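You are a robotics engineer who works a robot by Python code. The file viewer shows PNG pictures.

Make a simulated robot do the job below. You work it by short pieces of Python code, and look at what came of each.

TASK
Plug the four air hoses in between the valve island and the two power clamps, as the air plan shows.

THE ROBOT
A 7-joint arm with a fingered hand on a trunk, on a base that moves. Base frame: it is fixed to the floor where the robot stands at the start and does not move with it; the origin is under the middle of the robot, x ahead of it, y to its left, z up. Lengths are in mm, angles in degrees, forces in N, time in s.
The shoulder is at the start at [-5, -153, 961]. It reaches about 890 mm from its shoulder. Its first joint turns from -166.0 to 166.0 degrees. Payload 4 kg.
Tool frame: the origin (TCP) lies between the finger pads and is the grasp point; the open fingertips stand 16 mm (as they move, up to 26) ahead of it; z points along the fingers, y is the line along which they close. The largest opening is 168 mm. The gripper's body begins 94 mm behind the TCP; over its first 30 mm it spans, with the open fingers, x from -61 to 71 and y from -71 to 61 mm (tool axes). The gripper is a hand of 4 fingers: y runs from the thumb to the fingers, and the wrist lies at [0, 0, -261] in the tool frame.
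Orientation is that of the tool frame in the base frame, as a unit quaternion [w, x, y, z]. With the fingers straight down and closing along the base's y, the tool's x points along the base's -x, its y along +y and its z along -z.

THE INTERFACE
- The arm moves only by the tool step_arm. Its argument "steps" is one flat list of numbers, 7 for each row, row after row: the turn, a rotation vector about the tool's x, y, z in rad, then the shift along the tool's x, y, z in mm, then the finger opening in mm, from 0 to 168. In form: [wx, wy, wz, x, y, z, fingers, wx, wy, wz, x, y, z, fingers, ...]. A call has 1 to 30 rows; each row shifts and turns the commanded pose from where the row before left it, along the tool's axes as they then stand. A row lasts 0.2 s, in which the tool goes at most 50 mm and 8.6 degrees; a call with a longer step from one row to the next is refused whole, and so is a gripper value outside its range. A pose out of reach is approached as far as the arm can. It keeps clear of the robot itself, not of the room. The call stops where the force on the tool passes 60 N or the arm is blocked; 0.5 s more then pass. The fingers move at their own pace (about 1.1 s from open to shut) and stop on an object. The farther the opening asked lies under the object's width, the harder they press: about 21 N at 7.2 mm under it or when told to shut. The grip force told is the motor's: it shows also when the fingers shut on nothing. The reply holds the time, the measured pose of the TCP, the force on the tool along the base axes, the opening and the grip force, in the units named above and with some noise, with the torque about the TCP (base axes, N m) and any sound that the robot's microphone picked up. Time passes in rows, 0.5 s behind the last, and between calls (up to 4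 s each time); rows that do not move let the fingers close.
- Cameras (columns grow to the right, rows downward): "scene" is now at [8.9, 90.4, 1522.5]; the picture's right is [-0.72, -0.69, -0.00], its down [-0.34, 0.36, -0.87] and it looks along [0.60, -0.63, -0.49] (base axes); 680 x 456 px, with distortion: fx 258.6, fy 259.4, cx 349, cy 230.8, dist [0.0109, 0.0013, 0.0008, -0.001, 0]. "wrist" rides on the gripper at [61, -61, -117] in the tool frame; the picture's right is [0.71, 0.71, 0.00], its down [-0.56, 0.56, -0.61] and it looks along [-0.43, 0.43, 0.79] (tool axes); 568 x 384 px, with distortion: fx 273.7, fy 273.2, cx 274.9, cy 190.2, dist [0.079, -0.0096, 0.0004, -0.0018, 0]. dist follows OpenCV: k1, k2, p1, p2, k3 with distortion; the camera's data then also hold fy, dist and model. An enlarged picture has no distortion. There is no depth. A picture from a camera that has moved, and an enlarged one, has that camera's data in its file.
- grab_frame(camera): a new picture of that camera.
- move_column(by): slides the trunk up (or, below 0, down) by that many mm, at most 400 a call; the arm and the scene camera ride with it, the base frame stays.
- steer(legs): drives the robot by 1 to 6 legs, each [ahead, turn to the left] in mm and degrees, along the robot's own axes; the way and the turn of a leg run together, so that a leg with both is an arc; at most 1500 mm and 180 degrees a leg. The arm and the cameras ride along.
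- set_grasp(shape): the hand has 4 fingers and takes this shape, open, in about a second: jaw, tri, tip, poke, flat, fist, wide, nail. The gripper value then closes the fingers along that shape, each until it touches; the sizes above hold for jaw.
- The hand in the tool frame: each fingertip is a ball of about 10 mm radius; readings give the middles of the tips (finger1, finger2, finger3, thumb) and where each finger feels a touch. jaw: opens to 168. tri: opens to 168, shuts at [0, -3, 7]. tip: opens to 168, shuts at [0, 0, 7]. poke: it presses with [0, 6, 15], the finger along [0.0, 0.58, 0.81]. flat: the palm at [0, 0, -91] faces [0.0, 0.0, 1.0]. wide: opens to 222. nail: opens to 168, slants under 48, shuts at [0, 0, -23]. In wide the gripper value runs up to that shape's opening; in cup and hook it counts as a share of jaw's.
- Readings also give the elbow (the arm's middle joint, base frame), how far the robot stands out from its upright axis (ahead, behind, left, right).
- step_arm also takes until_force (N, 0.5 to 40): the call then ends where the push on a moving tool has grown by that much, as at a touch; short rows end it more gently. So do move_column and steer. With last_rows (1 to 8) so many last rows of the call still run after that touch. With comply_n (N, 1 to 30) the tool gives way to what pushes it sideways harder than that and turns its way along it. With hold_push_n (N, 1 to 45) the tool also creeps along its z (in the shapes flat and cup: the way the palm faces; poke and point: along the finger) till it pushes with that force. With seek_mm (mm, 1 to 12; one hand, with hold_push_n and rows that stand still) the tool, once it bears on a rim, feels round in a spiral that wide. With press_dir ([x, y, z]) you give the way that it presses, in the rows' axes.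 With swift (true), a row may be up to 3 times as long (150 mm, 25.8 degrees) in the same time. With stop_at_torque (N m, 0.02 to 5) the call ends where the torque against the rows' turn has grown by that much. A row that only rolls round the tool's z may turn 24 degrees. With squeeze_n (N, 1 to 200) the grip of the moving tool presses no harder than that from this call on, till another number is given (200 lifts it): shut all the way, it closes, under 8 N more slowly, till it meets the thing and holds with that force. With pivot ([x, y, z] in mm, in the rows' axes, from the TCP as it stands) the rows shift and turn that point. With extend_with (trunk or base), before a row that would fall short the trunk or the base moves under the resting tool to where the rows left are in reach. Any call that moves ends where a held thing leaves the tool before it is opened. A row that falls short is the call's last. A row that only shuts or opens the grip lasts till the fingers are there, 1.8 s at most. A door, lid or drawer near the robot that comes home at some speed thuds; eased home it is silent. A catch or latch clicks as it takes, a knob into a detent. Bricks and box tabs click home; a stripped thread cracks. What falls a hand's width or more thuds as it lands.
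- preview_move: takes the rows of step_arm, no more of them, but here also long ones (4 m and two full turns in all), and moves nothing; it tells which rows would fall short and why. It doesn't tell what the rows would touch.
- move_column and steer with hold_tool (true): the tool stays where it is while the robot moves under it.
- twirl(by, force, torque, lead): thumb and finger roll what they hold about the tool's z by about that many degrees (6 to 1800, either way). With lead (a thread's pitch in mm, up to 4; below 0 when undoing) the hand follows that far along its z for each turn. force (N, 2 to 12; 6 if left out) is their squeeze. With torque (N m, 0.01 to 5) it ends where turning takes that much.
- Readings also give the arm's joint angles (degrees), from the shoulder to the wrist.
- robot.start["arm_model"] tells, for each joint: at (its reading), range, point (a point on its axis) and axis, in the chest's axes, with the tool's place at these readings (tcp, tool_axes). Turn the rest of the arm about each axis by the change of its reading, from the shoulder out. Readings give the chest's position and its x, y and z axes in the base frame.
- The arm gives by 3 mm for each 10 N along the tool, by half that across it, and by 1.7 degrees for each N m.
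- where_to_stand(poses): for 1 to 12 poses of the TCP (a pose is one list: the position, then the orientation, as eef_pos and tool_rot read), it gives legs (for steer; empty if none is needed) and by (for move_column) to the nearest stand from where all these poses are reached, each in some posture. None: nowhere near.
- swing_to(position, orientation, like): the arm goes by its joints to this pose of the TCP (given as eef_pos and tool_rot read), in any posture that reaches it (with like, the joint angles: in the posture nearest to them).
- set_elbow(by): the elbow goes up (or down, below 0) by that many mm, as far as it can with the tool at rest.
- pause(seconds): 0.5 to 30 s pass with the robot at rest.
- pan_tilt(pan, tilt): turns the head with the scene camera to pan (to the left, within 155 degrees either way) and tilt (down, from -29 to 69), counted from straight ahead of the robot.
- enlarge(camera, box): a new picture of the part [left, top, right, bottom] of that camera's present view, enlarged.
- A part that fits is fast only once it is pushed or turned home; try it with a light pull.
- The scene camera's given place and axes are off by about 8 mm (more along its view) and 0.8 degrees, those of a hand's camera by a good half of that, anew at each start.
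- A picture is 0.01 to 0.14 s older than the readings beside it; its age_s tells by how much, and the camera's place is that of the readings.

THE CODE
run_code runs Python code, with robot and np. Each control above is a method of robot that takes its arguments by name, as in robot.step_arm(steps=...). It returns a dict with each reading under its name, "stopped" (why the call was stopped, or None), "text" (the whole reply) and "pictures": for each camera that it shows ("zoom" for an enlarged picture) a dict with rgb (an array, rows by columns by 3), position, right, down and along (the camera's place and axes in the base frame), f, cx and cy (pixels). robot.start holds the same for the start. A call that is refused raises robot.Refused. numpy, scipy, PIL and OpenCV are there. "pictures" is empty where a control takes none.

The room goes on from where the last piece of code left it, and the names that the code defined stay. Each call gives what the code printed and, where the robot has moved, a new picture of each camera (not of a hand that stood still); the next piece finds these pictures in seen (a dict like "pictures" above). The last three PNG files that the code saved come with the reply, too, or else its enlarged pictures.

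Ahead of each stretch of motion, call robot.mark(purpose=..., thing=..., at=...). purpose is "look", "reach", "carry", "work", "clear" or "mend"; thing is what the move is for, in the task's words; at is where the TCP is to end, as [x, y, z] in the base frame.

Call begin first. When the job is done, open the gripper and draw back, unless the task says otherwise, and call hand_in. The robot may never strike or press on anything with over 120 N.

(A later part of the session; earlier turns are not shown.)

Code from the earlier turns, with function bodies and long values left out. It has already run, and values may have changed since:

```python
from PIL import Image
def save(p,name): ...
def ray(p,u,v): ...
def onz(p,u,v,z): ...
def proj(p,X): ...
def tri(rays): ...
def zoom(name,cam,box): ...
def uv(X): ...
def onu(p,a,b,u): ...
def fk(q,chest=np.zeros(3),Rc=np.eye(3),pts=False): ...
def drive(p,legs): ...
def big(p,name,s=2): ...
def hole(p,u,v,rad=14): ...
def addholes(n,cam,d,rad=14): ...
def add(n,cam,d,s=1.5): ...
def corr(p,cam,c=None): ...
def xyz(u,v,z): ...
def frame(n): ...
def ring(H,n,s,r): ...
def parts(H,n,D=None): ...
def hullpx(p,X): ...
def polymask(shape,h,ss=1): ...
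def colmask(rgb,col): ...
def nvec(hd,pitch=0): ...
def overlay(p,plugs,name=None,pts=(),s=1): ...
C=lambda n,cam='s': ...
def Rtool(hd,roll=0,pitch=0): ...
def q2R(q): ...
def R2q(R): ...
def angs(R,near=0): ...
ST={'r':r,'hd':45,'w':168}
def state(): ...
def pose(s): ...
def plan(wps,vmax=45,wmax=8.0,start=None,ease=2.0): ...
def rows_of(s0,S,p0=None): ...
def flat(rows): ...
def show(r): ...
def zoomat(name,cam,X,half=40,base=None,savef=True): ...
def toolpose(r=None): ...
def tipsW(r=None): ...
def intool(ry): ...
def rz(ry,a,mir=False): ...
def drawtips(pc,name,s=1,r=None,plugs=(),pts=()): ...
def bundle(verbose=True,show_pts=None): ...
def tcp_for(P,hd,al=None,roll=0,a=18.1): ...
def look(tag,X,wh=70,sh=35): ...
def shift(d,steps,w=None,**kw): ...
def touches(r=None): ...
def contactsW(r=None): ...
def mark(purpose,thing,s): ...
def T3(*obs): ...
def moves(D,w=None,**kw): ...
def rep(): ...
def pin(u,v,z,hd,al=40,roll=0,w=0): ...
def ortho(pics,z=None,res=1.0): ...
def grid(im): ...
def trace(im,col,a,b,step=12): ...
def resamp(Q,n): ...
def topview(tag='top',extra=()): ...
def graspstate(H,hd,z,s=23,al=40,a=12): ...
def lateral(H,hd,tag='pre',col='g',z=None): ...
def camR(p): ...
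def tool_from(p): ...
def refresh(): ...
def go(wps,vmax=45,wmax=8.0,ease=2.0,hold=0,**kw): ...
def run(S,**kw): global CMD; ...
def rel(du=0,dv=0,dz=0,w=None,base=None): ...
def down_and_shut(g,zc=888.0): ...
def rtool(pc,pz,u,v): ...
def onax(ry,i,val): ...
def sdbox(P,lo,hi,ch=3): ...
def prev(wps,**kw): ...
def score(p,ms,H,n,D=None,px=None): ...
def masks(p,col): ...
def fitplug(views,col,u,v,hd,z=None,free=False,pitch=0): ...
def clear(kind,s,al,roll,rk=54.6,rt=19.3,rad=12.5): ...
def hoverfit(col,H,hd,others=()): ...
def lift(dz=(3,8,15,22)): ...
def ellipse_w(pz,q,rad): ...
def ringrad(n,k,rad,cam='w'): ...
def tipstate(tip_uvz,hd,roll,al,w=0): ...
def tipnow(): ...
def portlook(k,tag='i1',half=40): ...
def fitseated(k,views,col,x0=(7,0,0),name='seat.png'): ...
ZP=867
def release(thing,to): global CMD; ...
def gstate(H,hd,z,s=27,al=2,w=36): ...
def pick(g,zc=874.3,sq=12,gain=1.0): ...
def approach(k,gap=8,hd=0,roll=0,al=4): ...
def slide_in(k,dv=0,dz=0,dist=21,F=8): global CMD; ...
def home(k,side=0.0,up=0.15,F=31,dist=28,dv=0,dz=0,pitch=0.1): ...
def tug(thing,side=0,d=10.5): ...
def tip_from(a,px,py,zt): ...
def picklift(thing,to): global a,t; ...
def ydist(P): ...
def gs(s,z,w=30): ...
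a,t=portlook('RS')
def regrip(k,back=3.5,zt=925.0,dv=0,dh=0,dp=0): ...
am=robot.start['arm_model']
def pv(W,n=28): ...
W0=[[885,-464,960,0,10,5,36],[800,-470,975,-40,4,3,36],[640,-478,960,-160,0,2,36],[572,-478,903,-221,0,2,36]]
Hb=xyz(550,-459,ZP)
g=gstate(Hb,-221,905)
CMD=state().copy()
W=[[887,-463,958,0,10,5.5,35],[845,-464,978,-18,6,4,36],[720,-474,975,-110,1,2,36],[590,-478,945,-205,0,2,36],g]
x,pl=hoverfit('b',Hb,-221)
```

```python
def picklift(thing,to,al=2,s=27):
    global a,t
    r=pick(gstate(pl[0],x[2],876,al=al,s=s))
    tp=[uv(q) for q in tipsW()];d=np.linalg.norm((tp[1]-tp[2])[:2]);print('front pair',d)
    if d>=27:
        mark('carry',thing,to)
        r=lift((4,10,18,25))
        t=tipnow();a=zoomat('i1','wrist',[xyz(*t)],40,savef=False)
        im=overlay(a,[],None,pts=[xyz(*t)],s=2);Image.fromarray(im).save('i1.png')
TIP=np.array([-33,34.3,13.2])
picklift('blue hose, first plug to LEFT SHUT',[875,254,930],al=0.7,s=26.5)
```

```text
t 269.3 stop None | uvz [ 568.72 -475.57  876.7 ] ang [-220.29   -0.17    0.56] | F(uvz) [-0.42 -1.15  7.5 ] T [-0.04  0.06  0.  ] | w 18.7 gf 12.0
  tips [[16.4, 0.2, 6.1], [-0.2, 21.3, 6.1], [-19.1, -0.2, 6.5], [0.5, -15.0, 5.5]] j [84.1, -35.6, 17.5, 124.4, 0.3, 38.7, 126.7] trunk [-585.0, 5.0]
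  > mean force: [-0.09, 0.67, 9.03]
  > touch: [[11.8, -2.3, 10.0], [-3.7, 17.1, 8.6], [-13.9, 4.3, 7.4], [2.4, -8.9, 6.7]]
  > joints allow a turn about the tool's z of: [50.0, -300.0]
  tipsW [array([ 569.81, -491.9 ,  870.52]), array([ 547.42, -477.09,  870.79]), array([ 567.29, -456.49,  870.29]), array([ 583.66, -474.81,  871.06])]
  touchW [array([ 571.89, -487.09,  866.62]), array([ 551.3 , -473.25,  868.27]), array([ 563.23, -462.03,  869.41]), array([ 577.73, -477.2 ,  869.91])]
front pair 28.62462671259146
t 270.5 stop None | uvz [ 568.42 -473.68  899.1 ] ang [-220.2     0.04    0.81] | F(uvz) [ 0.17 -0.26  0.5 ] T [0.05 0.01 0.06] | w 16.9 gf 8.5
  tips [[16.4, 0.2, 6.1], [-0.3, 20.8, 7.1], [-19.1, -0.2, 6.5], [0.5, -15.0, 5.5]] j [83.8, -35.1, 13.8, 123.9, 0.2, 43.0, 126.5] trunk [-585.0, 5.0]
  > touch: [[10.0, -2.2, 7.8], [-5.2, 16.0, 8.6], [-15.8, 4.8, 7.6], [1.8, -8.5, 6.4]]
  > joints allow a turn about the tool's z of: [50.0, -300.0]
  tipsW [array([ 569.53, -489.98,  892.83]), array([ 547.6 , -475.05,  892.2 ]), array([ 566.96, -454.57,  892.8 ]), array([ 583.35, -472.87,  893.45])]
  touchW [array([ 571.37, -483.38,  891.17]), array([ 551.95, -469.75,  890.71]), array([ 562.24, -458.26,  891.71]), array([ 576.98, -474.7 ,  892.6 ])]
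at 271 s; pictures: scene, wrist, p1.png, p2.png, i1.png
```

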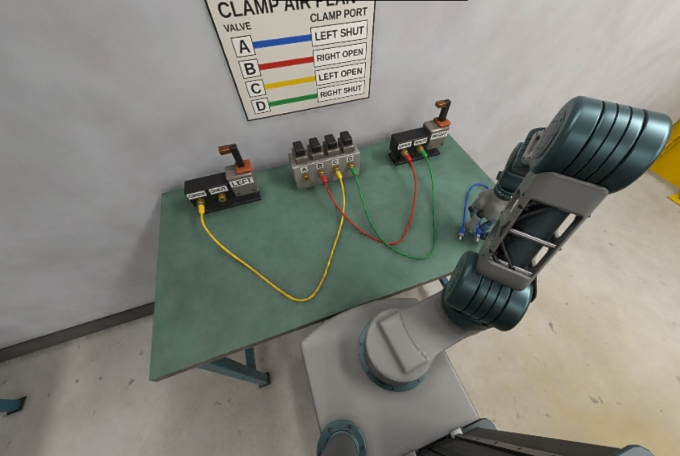

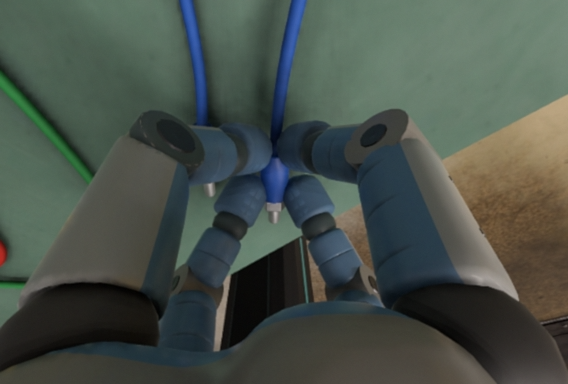

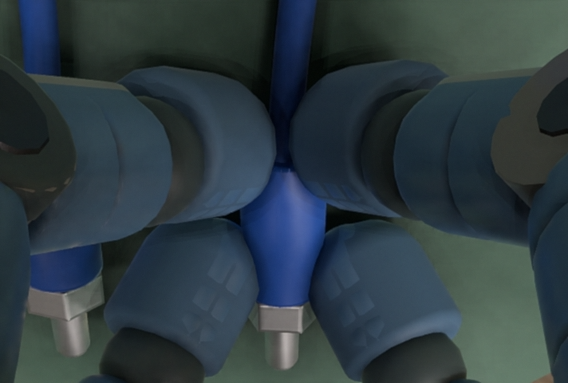

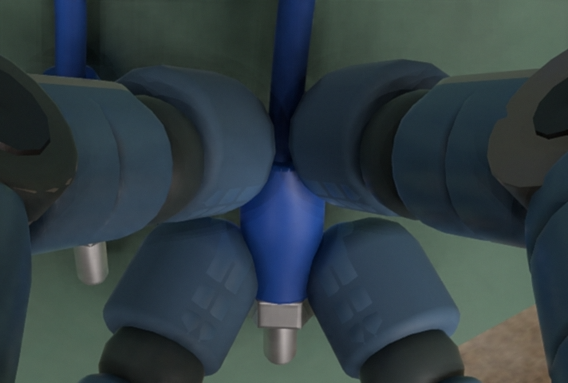

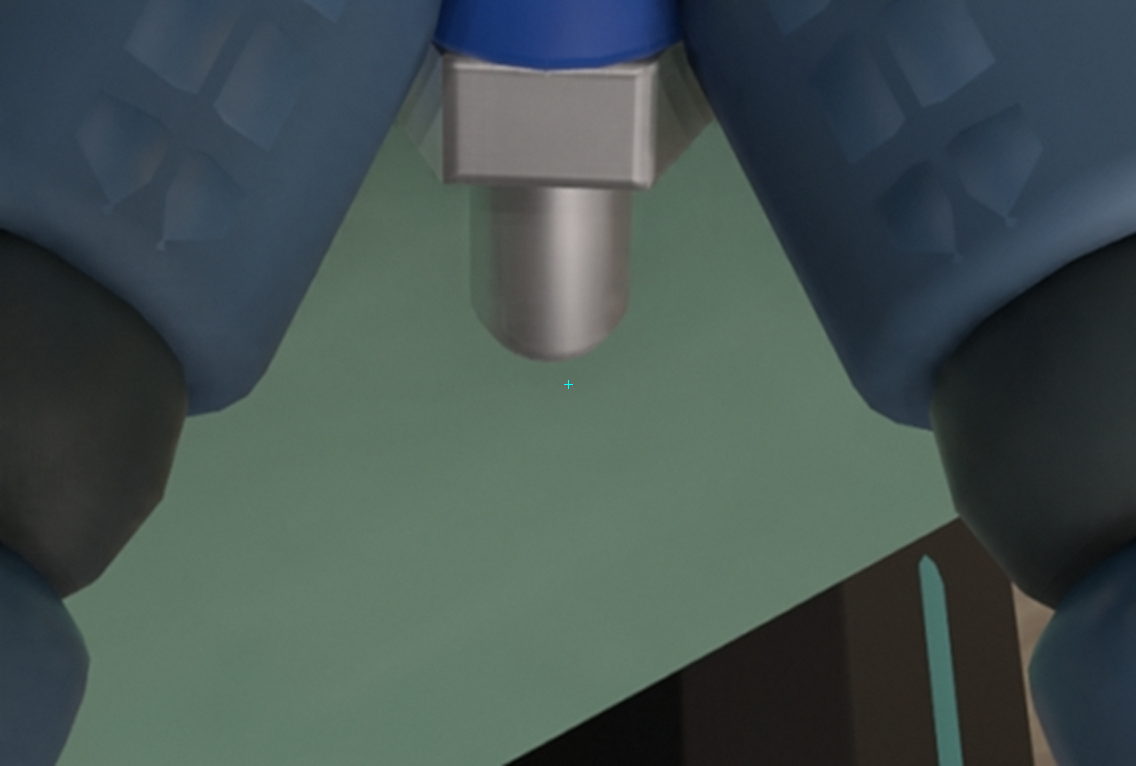

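```python
W=[[590,-470,1000,-216,0,1,0],[630,-450,1130,-205,0,1,0],[660,-410,1215,-185,0,1,0]]
prev(W,vmax=32,wmax=6)
r=go(W,vmax=32,wmax=6,ease=2.5)
zoom('p2','wrist',[205,100,345,230])
b=zoomat('i2','scene',[xyz(660,-430,1000)],110,savef=True)
```

```text
13 rows
every row is in reach

t 273.5 stop None | uvz [ 659.12 -410.99 1217.3 ] ang [-184.99   -0.03    0.94] | F(uvz) [-0.09 -0.44 -0.6 ] T [-0.01  0.04  0.01] | w 16.9 gf 8.3
  tips [[16.5, 0.4, 5.5], [-0.3, 20.8, 7.1], [-19.1, -0.2, 6.5], [0.5, -15.0, 5.5]] j [64.8, -27.4, 2.7, 70.8, -1.8, 107.2, 104.5] trunk [-585.0, 5.0]
  > touch: [[9.3, -1.6, 8.0], [-5.1, 15.9, 9.0], [-13.4, 5.1, 8.3], [1.7, -8.3, 7.2]]
  > joints allow a turn about the tool's z of: [80.0, -280.0]
at 274 s; pictures: scene, wrist, p2.png, i2.png
```

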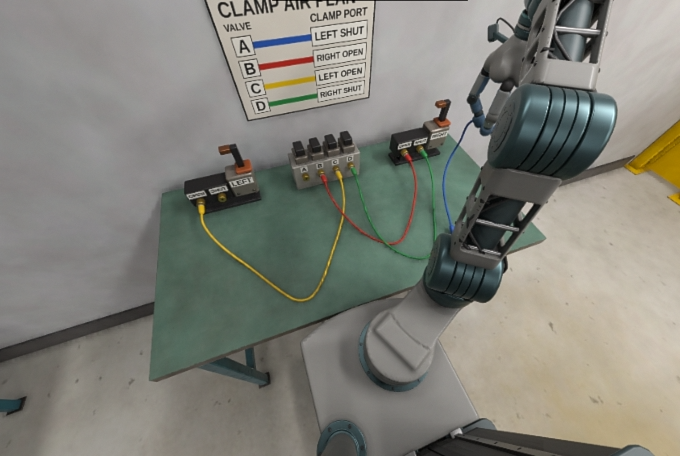

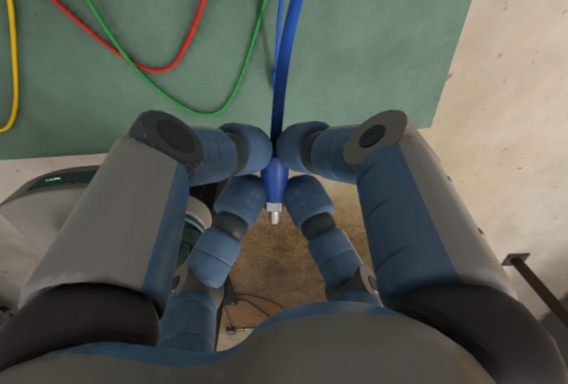

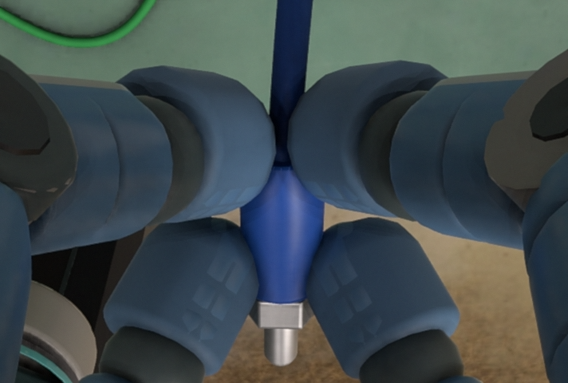

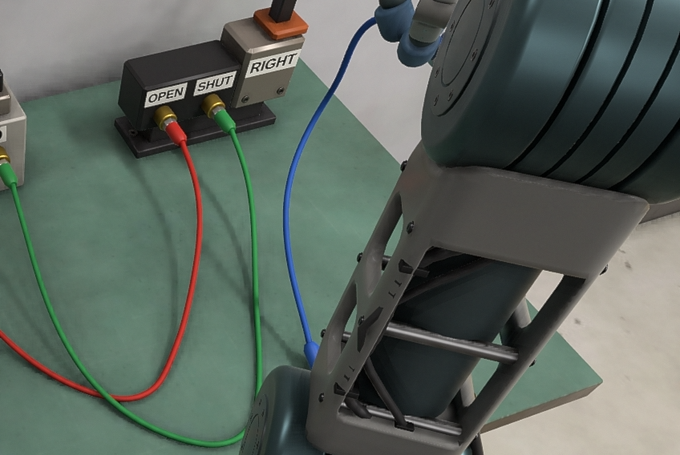

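```python
W=[[635,-310,1228,-140,0,1,0],[618,-160,1232,-105,0,1,0],[630,0,1232,-95,0,1,0],[690,160,1225,-90,0,1,0]]
prev(W,vmax=28,wmax=7)
r=go(W,vmax=28,wmax=7,ease=2.5)
b=zoomat('i2','scene',[xyz(680,100,950)],130,savef=True)
```

```text
26 rows
every row is in reach

t 279.8 stop None | uvz [ 691.25  159.38 1227.7 ] ang [-90.11  -0.2    0.81] | F(uvz) [-0.32  0.43  0.5 ] T [-0.05 -0.    0.  ] | w 16.1 gf 8.4
  tips [[15.5, 0.0, 7.4], [0.1, 20.2, 6.9], [-19.1, -0.2, 6.5], [0.5, -15.0, 5.5]] j [3.6, -56.5, 2.6, 68.5, -2.0, 109.5, 100.1] trunk [-585.0, 5.0]
  > touch: [[10.1, -2.0, 9.5], [-4.8, 16.0, 8.1], [-14.0, 4.4, 7.6], [1.2, -8.1, 7.9]]
  > joints allow a turn about the tool's z of: [70.0, -270.0]
at 280 s; pictures: scene, wrist, i2.png
```

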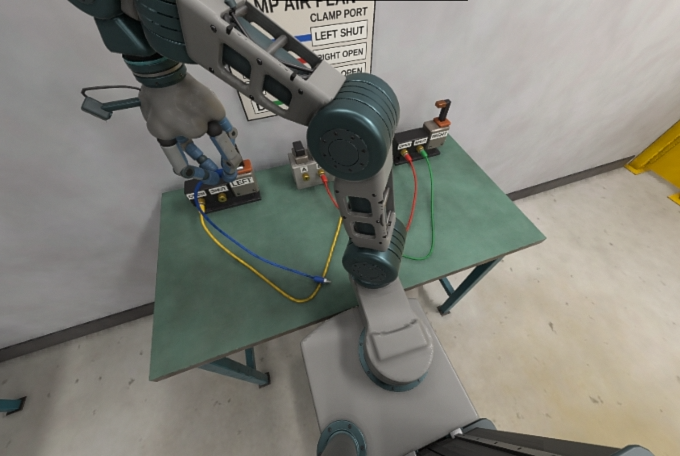

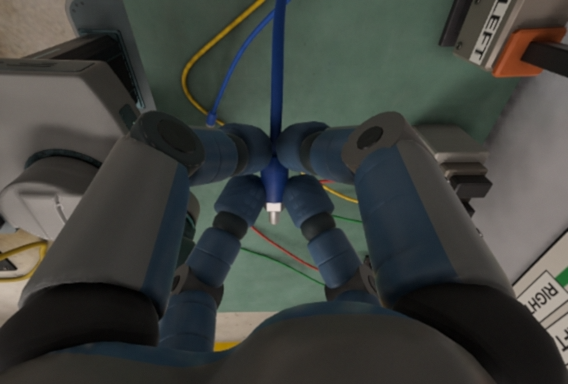

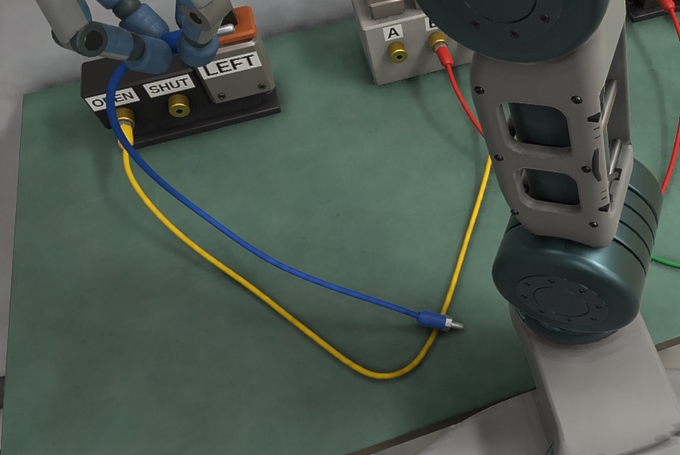

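```python
W=[[755,225,1228,-85,0,1,0],[815,285,1205,-72,1,1,0],[838,292,1120,-50,4,2,0]]
prev(W,vmax=26,wmax=7)
r=go(W,vmax=26,wmax=7,ease=2.0)
b=zoomat('i2','scene',[xyz(720,170,920)],130,savef=True)
```

```text
12 rows
would fall short: row 6, 7 (row 6: joint 6 at its end (1 is at the shoulder); short by 22.0 mm and 2.0 degrees; another posture of the arm reaches the last pose; with extend_with the robot looks for a place from which the rows are in reach)

t 282.1 stop None | uvz [ 769.75  242.7  1228.6 ] ang [-83.07  -0.15   1.08] | F(uvz) [-0.72 -0.4  -0.5 ] T [-0.06 -0.02  0.  ] | w 15.2 gf 8.7
  tips [[15.5, 0.0, 7.4], [0.1, 20.2, 6.9], [-19.4, -0.2, 6.6], [0.5, -15.0, 5.5]] j [-34.1, -3.2, 20.1, 44.9, -2.0, 115.5, 77.4] trunk [-585.0, 5.0]
  > touch: [[9.2, -2.7, 7.5], [-4.6, 16.4, 7.9], [-14.3, 4.7, 8.3], [1.7, -7.9, 8.2]]
  > out of reach, approached as far as the arm can: row 6 (row 6: joint 6 at its end (1 is at the shoulder); short by 23.0 mm and 2.0 degrees)
  > joints allow a turn about the tool's z of: [100.0, -250.0]
at 282 s; pictures: scene, wrist, i2.png
```

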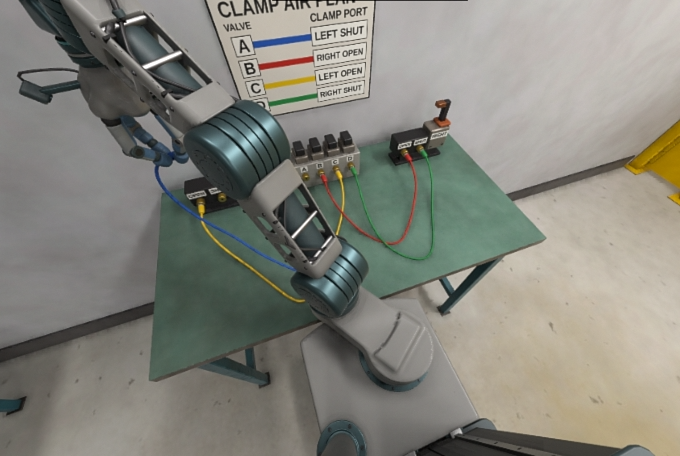

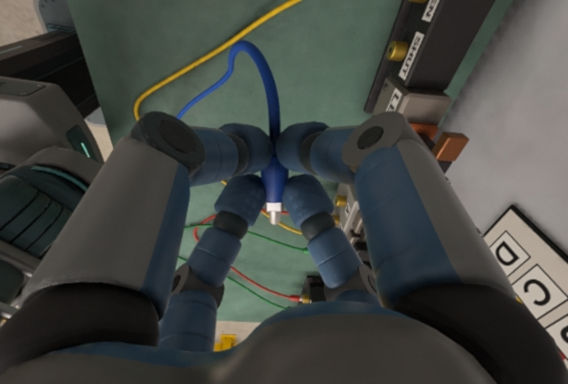

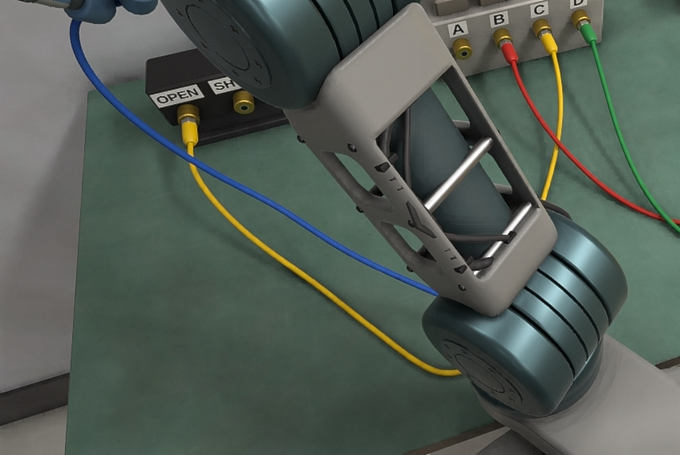

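```python
w=refresh();CMD=state().copy();CMD[6]=0;print(CMD,ST['r']['chest position'],ST['r']['elbow'])
z1=zoom('i1','wrist',[110,20,300,200])
for px in [(178,118),(135,105),(225,183)]:
    print(px,[uv(onz(w,*px,z)).round() for z in (863,890,920)])
sc_=robot.grab_frame(camera='scene')['pictures']['scene']
P1=tri([ray(w,178,118),ray(b,436,293)]);print(P1)
```

```text
[ 769.37  242.97 1227.65  -83.07   -0.14    0.96    0.  ] [253.1, -144.1, 1101.1] [581.0, -56.6, 1335.3]
(178, 118) [array([611.,  92., 863.]), array([619., 106., 890.]), array([628., 121., 920.])]
(135, 105) [array([540., 107., 863.]), array([552., 119., 890.]), array([566., 133., 920.])]
(225, 183) [array([696., -49., 863.]), array([700., -27., 890.]), array([704.,  -4., 920.])]
(array([624.62, -69.7 , 884.84]), [8.350274881248712, 8.350274881248744])
at 282 s; pictures: i1.png
```

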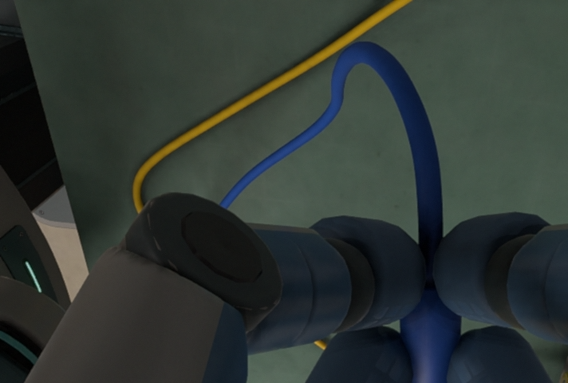

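```python
def pv(W,**kw):
    s0,S=plan(W,start=CMD,**kw);k=int(np.ceil(len(S)/30));S=S[::-1][::k][::-1];rows=rows_of(s0,S)
    tx=robot.preview_move(steps=flat(rows))['text'].split('fingertips')[0];print(len(S),tx);return 'every row is in reach' in tx
W=[[795,285,1195,-82,0,1,0],[835,355,1125,-78,0,1,0]]
if pv(W,vmax=24,wmax=7):
    r=go(W,vmax=24,wmax=7,ease=2.0)
    b=zoomat('i2','scene',[xyz(720,170,920)],130,savef=True)
    z1=zoom('i1','wrist',[110,20,330,230])
```

```text
9 would fall short: row 6, 8 (row 6: joint 6 at its end (1 is at the shoulder); short by 12.0 mm and 0.0 degrees; no clear posture reaches the last pose from here; it does with the base 100.0 mm ahead and 0.0 to the left; it does with the tool turned by [15.0, -1.0, 0.0] degrees about the base axes; with extend_with the robot looks for a place from which the rows are in reach)
at 282 s; pictures: scene, wrist
```

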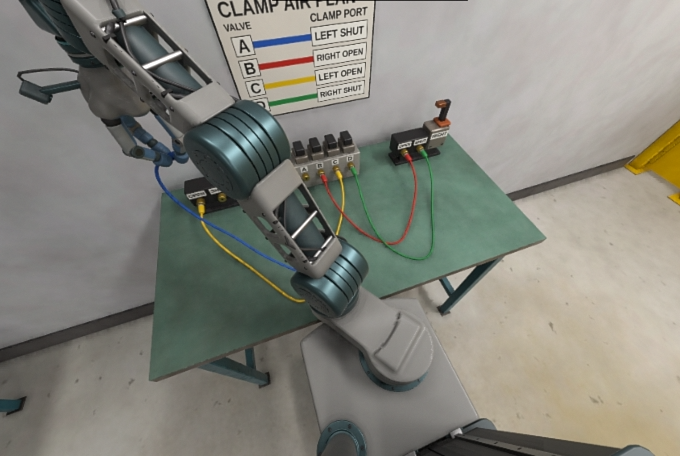

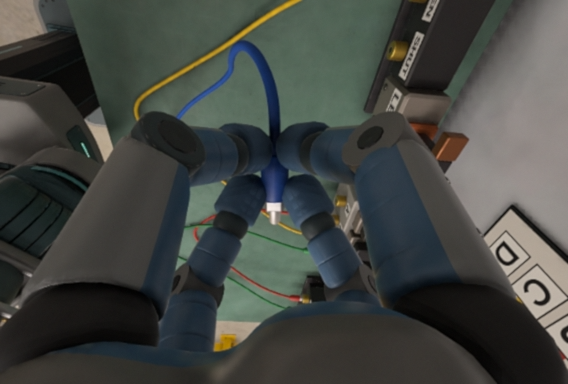

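```python
W=[[798,288,1185,-84,-3,-4,0],[848,365,1105,-84,-8,-11,0]]
if pv(W,vmax=24,wmax=7):
    r=go(W,vmax=24,wmax=7,ease=2.0)
    b=zoomat('i2','scene',[xyz(720,170,920)],130,savef=True)
    z1=zoom('i1','wrist',[110,20,330,230])
```

```text
10 every row is in reach

t 284.6 stop None | uvz [ 850.02  364.42 1102.7 ] ang [-84.09  -7.88 -11.13] | F(uvz) [ 0.08 -0.29 -0.4 ] T [0.   0.02 0.02] | w 16.7 gf 8.4
  tips [[15.5, 0.0, 7.4], [0.4, 20.0, 6.2], [-19.4, 0.0, 5.6], [0.5, -15.0, 5.5]] j [-20.8, -31.8, 46.3, 29.0, 53.0, 92.1, 39.7] trunk [-585.0, 5.0]
  > touch: [[9.4, -2.2, 8.7], [-3.8, 16.7, 7.6], [-14.5, 4.6, 8.1], [1.9, -8.1, 8.1]]
  > joints allow a turn about the tool's z of: [150.0, -250.0]
at 285 s; pictures: scene, wrist, i2.png, i1.png
```

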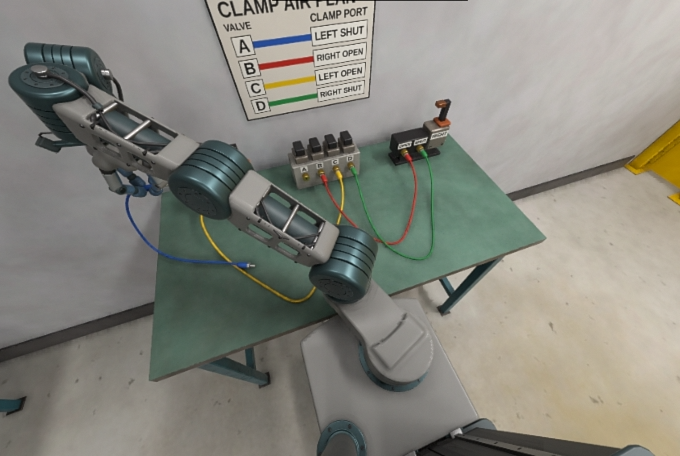

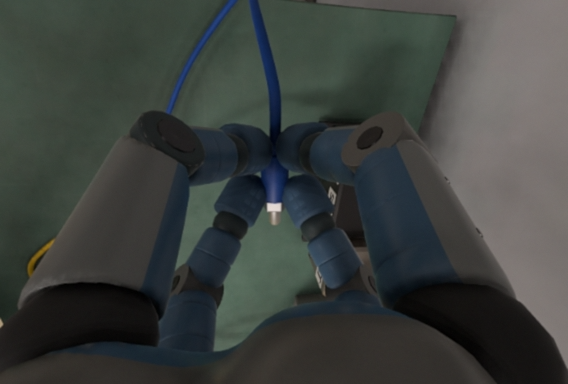

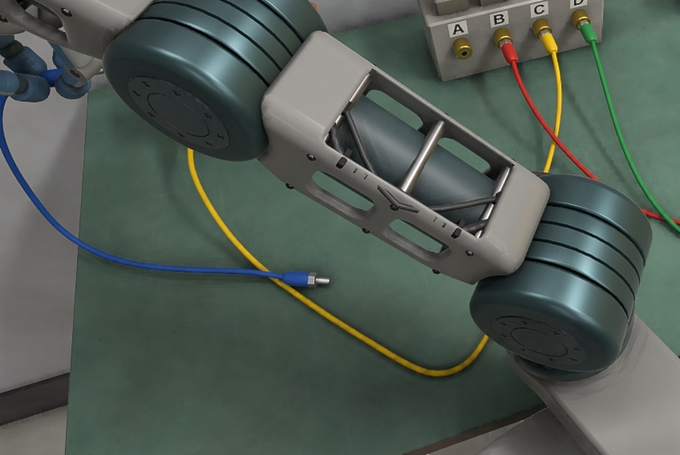

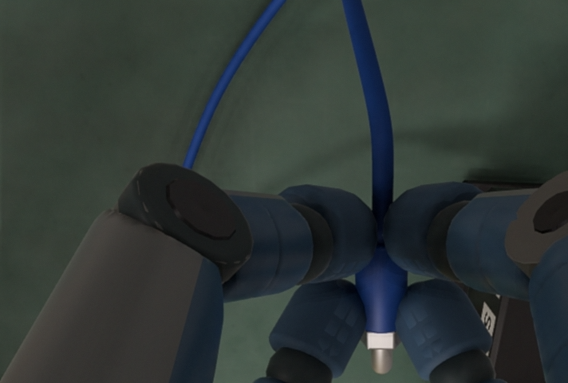

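```python
t=tipnow();a=zoomat('i1','wrist',[xyz(*t)],40,savef=False)
im=overlay(a,[],None,pts=[xyz(*t)],s=2);Image.fromarray(im).save('i1.png')
a1=zoomat('s','scene',[xyz(700,190,ZP)],30,savef=False); x1,sc,pl1=fitplug([a1],'b',695,170,-105);print(x1,sc)
overlay(a1,[pl1],'s.png',s=1)
```

```text
[ 806.85  190.   -276.56] 0.0
at 285 s; pictures: i1.png, s.png
```

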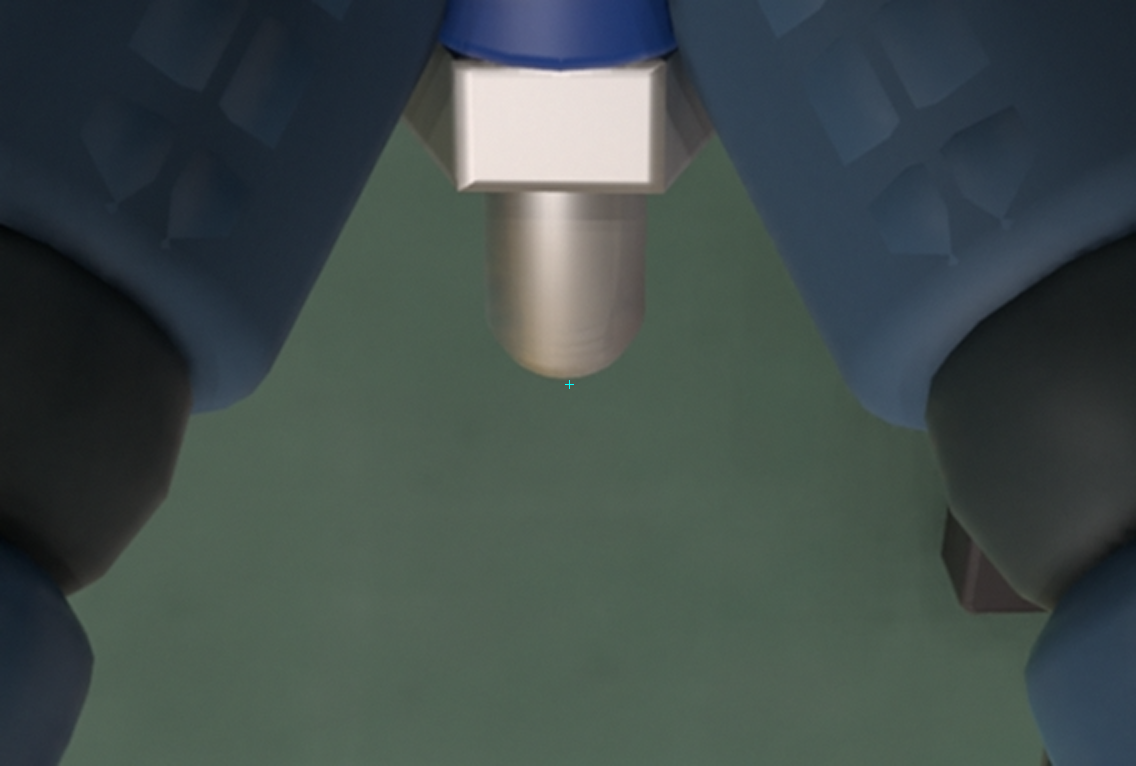

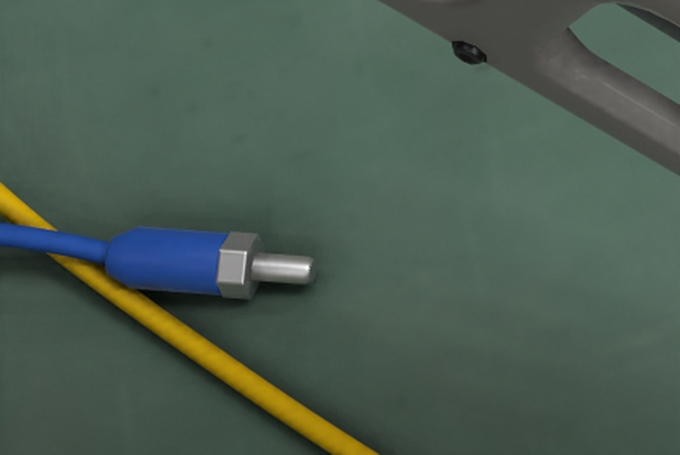

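```python
TIP=tip_from(a,567/2,334/2,12.2);print(TIP,np.hypot(*TIP[:2]))
g=approach('LS',gap=10,hd=0,roll=11,al=4);g[2]+=1.0
W=[[838,300,1035,-62,-1,-4,0],[838,250,972,-28,7,2,0],[856,251,938,-5,10.5,4,0],g]
if pv(W,vmax=24,wmax=7):
    mark('carry','blue hose, first plug to LEFT SHUT',g)
    r=go(W,vmax=24,wmax=7,hold=2)
    a,t=portlook('LS')
```

```text
[-30.09  31.28  12.2 ] 43.40235451516107
15 every row is in reach

t 288.2 stop None | uvz [880.31 252.54 929.6 ] ang [ 0.12 10.79  3.89] | F(uvz) [-0.25  0.55  0.4 ] T [ 0.01  0.   -0.01] | w 15.0 gf 8.4
  tips [[15.0, -0.4, 6.5], [-0.3, 20.6, 7.8], [-19.1, 0.0, 6.6], [0.4, -13.1, 6.2]] j [-9.7, -39.6, 51.1, 57.6, 38.0, 73.7, -31.6] trunk [-585.0, 5.0]
  > mean force: [0.56, -0.1, 0.28]
  > touch: [[8.7, -1.2, 7.6], [-3.8, 15.9, 9.1], [-14.2, 5.2, 8.4], [2.4, -7.5, 7.4]]
  > joints allow a turn about the tool's z of: [250.0, -140.0]
state [879.11 250.   928.61   0.09  10.83   3.79   0.  ] cmd [878.91 253.1  928.68  -0.    11.     4.     0.  ] 
tip [923.21 248.61 919.36] port-tip [ 9.84  2.99 -0.76]
at 288 s; pictures: scene, wrist, i1.png
```

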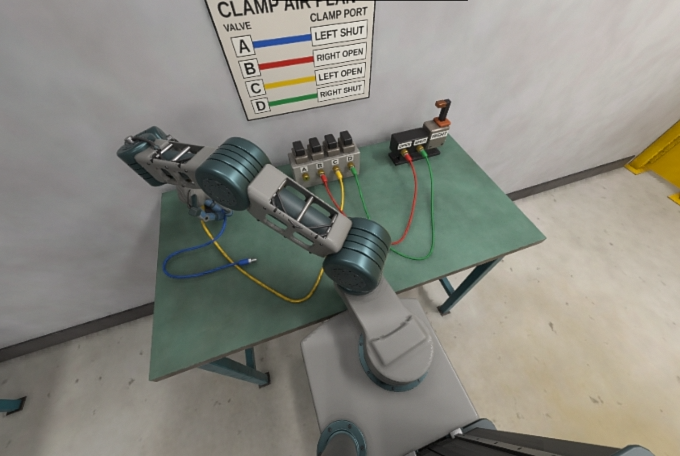

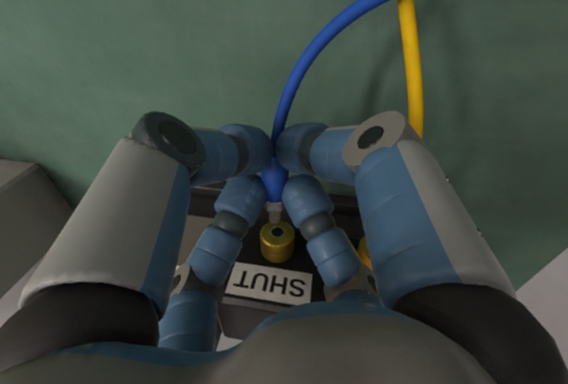

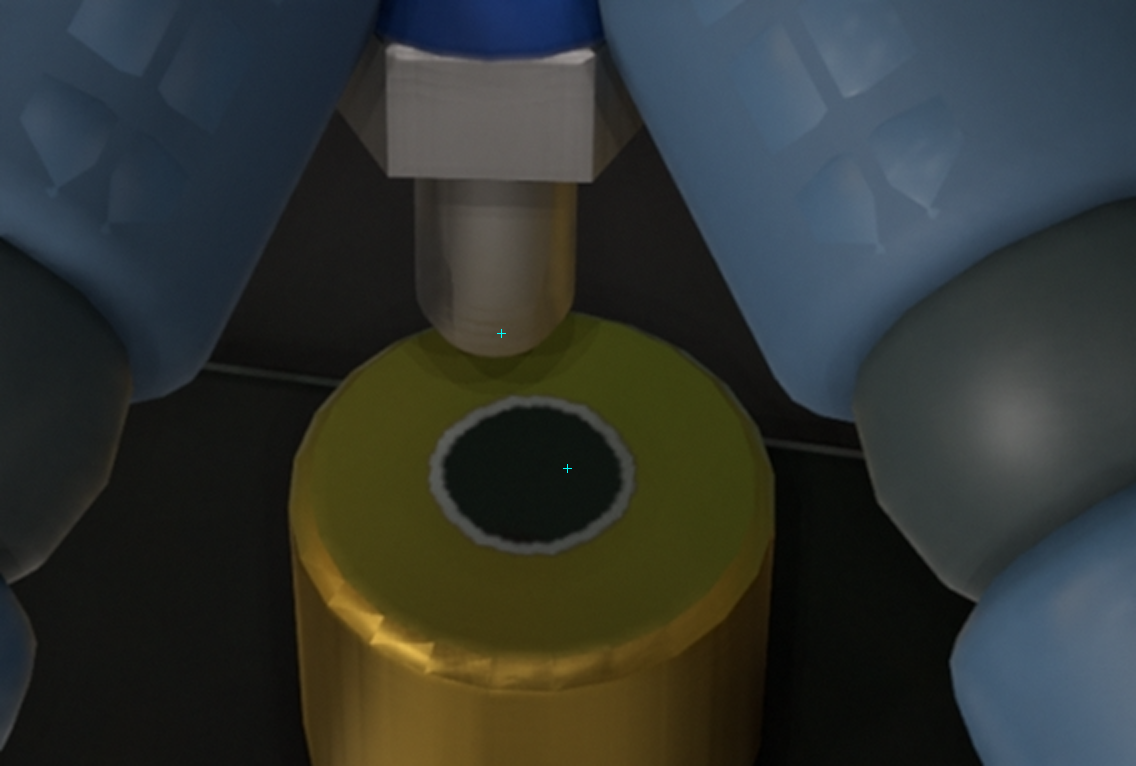

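```python
mark('work','blue hose plug into LEFT SHUT',[899,252,928])
r=run([rel(du=2.5,dv=.8,dz=.6),rel(du=5,dv=1.3,dz=1.1),rel(du=6,dv=1.3,dz=1.1)])
a,t=portlook('LS')
```

```text
t 289.1 stop None | uvz [886.67 253.53 930.6 ] ang [ 0.12 10.68  3.92] | F(uvz) [ 0.09 -0.7  -0.9 ] T [-0.02  0.   -0.02] | w 15.0 gf 8.6
  tips [[15.0, -0.4, 6.5], [-0.3, 20.6, 7.8], [-19.1, 0.0, 6.6], [0.4, -13.1, 6.2]] j [-12.6, -35.5, 51.8, 56.0, 39.6, 74.2, -34.4] trunk [-585.0, 5.0]
  > touch: [[9.5, -2.1, 7.5], [-4.6, 15.7, 8.7], [-13.6, 5.0, 8.2], [1.5, -8.4, 8.9]]
  > joints allow a turn about the tool's z of: [250.0, -140.0]
state [886.79 252.82 930.76   0.01  10.76   3.77   0.  ] cmd [884.91 254.4  929.78  -0.    11.     4.     0.  ] 
tip [930.89 251.39 921.5 ] port-tip [ 2.16  0.21 -2.9 ]
at 289 s; pictures: scene, wrist, i1.png
```

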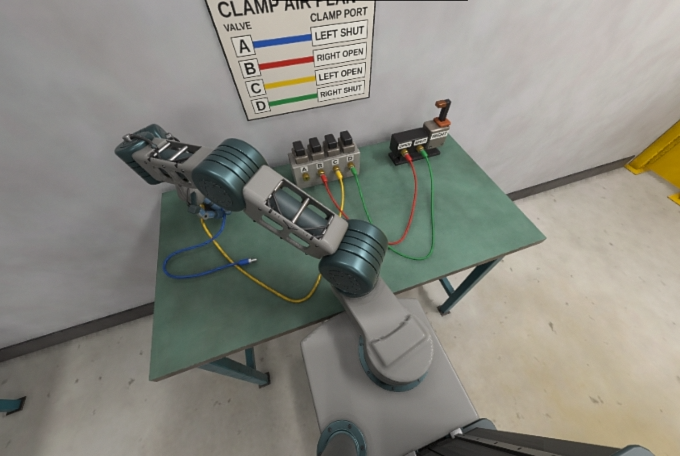

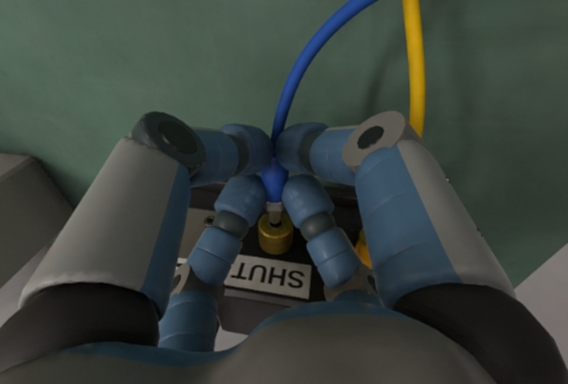

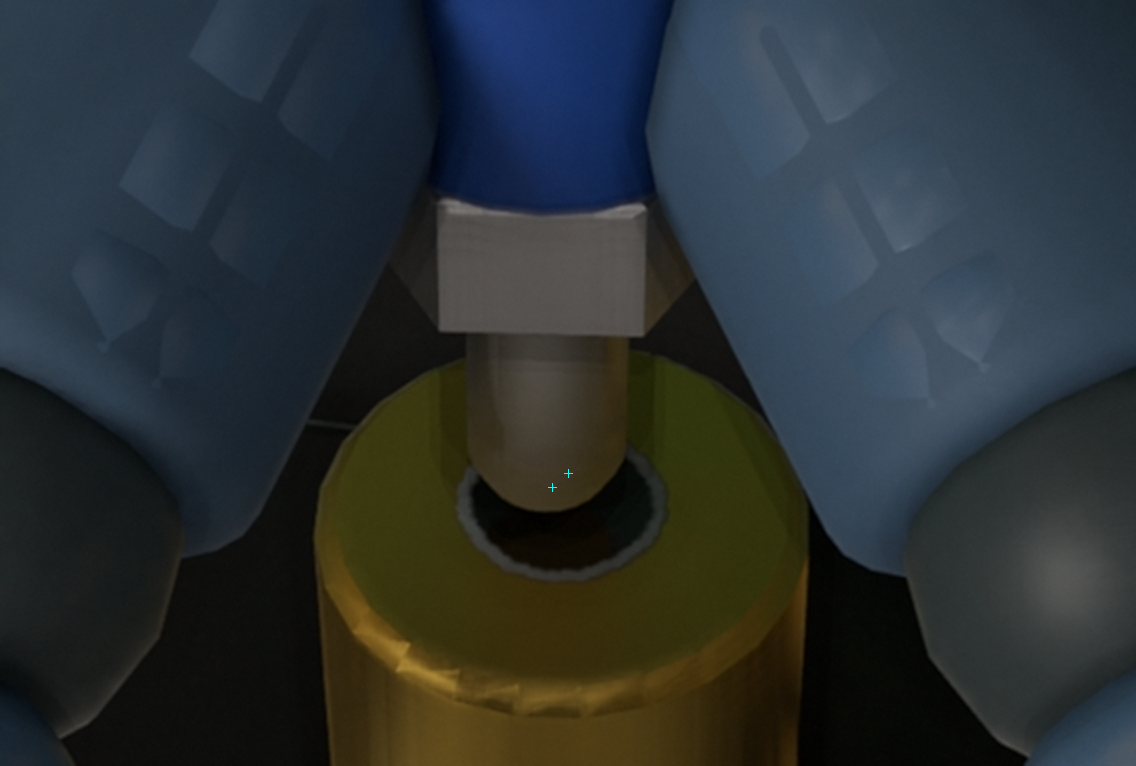

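```python
r=run([rel(du=d,dv=.6-0.06*max(d-4,0),dz=-.2) for d in np.arange(2,26,2.0)],until_force=10);rep()
a,t=portlook('LS')
```

```text
t 291.5 stop stopped in row 10: the force on the tool changed by as much as was asked; the commanded pose now lies on the row's line, as far along as the tool got | uvz [899.1 254.3 930.6] ang [ 0.14 10.8   3.53] | F(uvz) [-3.76  0.12  3.1 ] T [-0.02  0.03 -0.02] | w 15.8 gf 12.0
  tips [[15.0, -0.4, 6.5], [-0.1, 20.7, 6.4], [-18.0, -0.2, 5.5], [0.4, -13.1, 6.2]] j [-18.6, -27.1, 53.6, 52.9, 42.4, 75.0, -39.9] trunk [-585.0, 5.0]
  > touch: [[9.1, -1.7, 8.1], [-3.6, 16.0, 8.2], [-14.1, 4.9, 7.8], [1.6, -7.7, 7.7]]
  > joints allow a turn about the tool's z of: [250.0, -130.0]
  > stopped in row 10: the force on the tool changed by as much as was asked; the commanded pose now lies on the row's line, as far along as the tool got
  tipsW [array([888.72, 263.2 , 921.63]), array([914.3 , 267.45, 922.5 ]), array([911.88, 240.66, 928.39]), array([889.87, 244.29, 925.61])]
  touchW [array([892.02, 257.9 , 921.21]), array([913.51, 261.41, 921.77]), array([912.92, 246.48, 925.  ]), array([892.96, 248.6 , 923.45])]
state [898.24 253.21 928.26   0.13  10.91   3.36   0.  ] cmd [899.1  254.3  930.6    0.14  10.8    3.53   0.  ] 
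tip [942.28 251.83 918.68] port-tip [-9.23 -0.23 -0.08]
at 292 s; pictures: scene, wrist, i1.png
```

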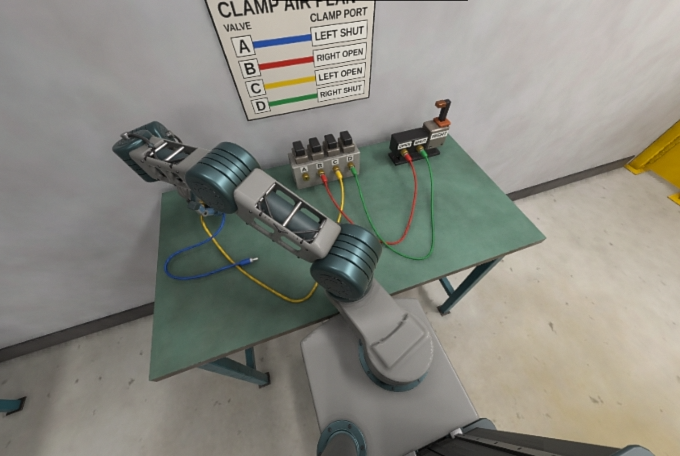

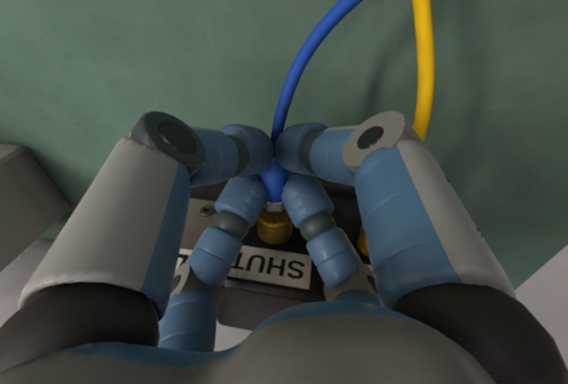

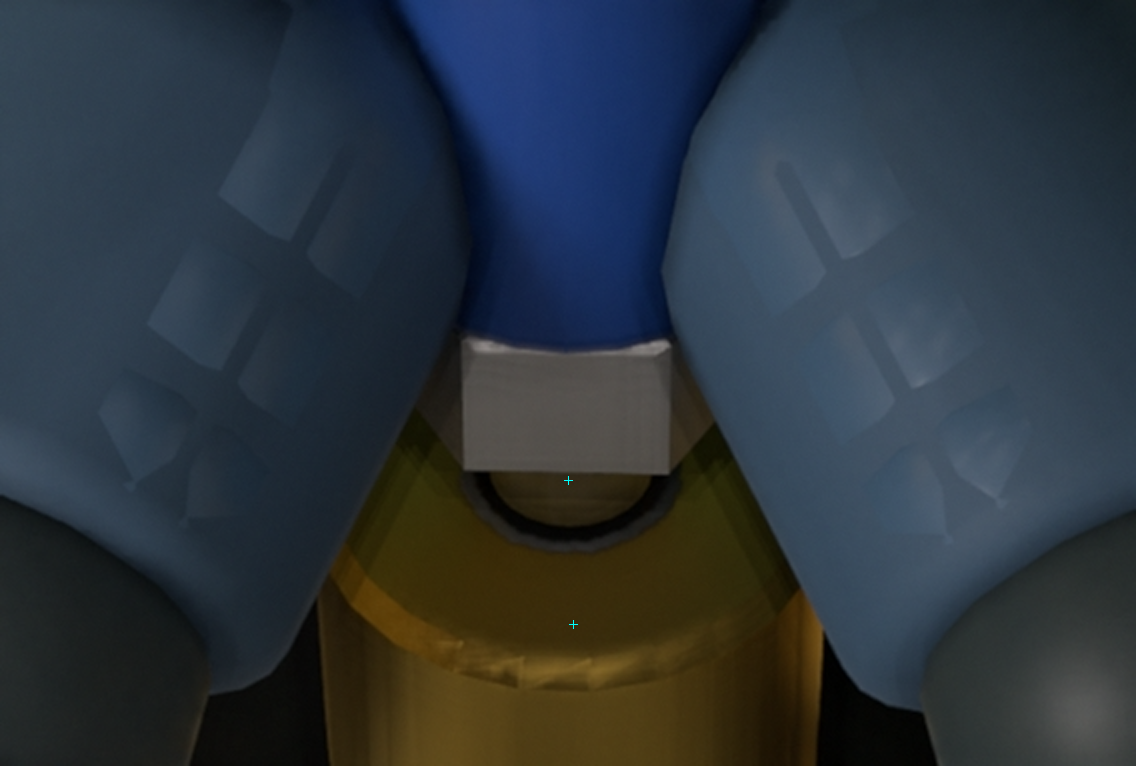

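```python
def regrip(k,back=3.5,dz=-4,dv=0,dh=0,dp=0):
    b=CMD.copy()
    S=[rel(base=b,du=-min(max(back,0),2),w=30),rel(base=b,du=-back,dz=dz,dv=dv,w=30),rel(base=b,du=-back,dz=dz,dv=dv,w=30)]+[rel(base=b,du=-back,dz=dz,dv=dv,w=0) for i in range(6)]
    for s in S[1:]: s[3]+=dh;s[5]+=dp
    r=run(S,squeeze_n=200);rep()
    refresh();print(state());zoom('p1','wrist',[205,110,345,250]);return r
r=regrip('LS',back=6.3,dz=-3.6,dv=-.8,dp=1.3)
```

```text
t 294.4 stop None | uvz [893.06 252.88 924.8 ] ang [ 0.24 10.79  5.19] | F(uvz) [-3.16 -0.96 -0.4 ] T [-0.02  0.01 -0.02] | w 10.8 gf 21.2
  tips [[14.6, 0.8, 7.0], [0.0, 22.2, 6.3], [-18.0, -0.2, 5.5], [0.4, -11.0, 7.3]] j [-12.1, -36.0, 52.1, 56.7, 38.8, 72.2, -33.4] trunk [-585.0, 5.0]
  > mean force: [-1.41, 0.64, 0.22]
  > touch: [[7.0, 0.9, 6.5], [-4.2, 17.3, 6.3], [-13.0, 4.2, 6.2], [-0.4, -3.7, 5.8]]
  > joints allow a turn about the tool's z of: [250.0, -140.0]
  tipsW [array([884.11, 262.23, 915.04]), array([909.46, 267.19, 917.13]), array([905.92, 239.26, 922.96]), array([885.59, 244.12, 918.33])]
  touchW [array([889.42, 257.13, 917.01]), array([908.88, 260.86, 918.29]), array([905.65, 245.66, 921.  ]), array([891.22, 248.94, 919.46])]
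[892.36 251.85 924.9    0.21  10.86   4.99   0.  ]
at 294 s; pictures: scene, wrist, p1.png
```

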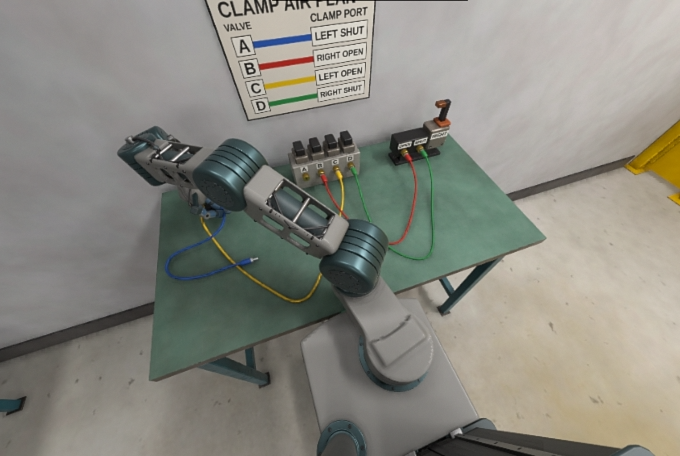

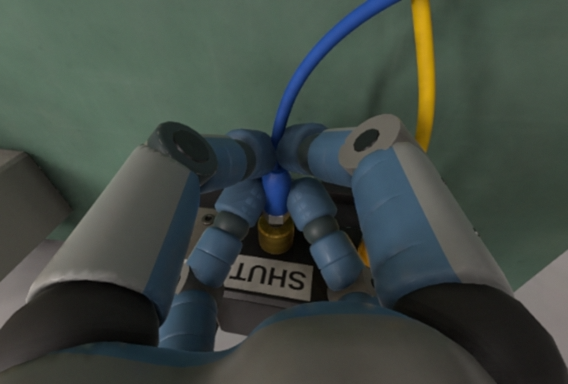

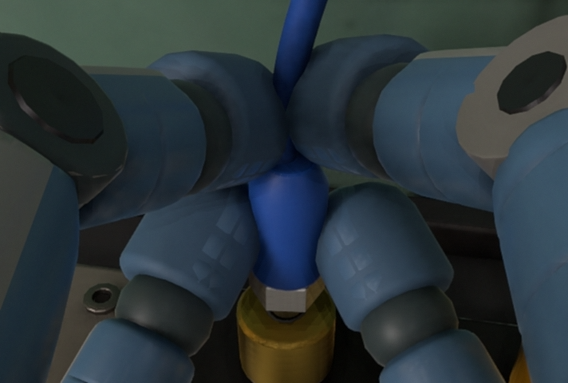

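```python
r=home('LS',side=-0.12,up=0.13,F=36,dist=33,dz=.3)
```

```text
t 297.4 stop stopped in row 12: the force on the tool changed by as much as was asked; the commanded pose now lies on the row's line, as far along as the tool got | uvz [900.01 252.06 926.5 ] ang [ 0.78 11.4   5.1 ] | F(uvz) [-9.85 -1.1   1.8 ] T [0.03 0.03 0.03] | w 10.8 gf 21.2
  tips [[14.6, 0.8, 7.0], [0.4, 21.9, 6.2], [-16.7, 0.3, 6.4], [0.4, -11.0, 7.3]] j [-16.9, -30.0, 53.1, 55.1, 41.8, 72.4, -38.3] trunk [-585.0, 5.0]
  > touch: [[7.1, 1.4, 6.9], [-3.8, 17.5, 5.8], [-12.6, 3.9, 6.2], [0.3, -4.0, 4.6]]
  > joints allow a turn about the tool's z of: [250.0, -130.0]
  > heard: snap
  > stopped in row 12: the force on the tool changed by as much as was asked; the commanded pose now lies on the row's line, as far along as the tool got
  tipsW [array([890.97, 261.23, 916.65]), array([915.78, 266.51, 918.69]), array([912.51, 239.6 , 923.6 ]), array([892.61, 243.17, 920.13])]
  touchW [array([896.64, 256.54, 918.22]), array([915.58, 260.62, 920.27]), array([912.16, 244.97, 922.7 ]), array([897.39, 248.55, 922.25])]
[898.33 250.82 926.38   0.8   11.57   5.11   0.  ]
at 297 s; pictures: scene, wrist, p2.png
```

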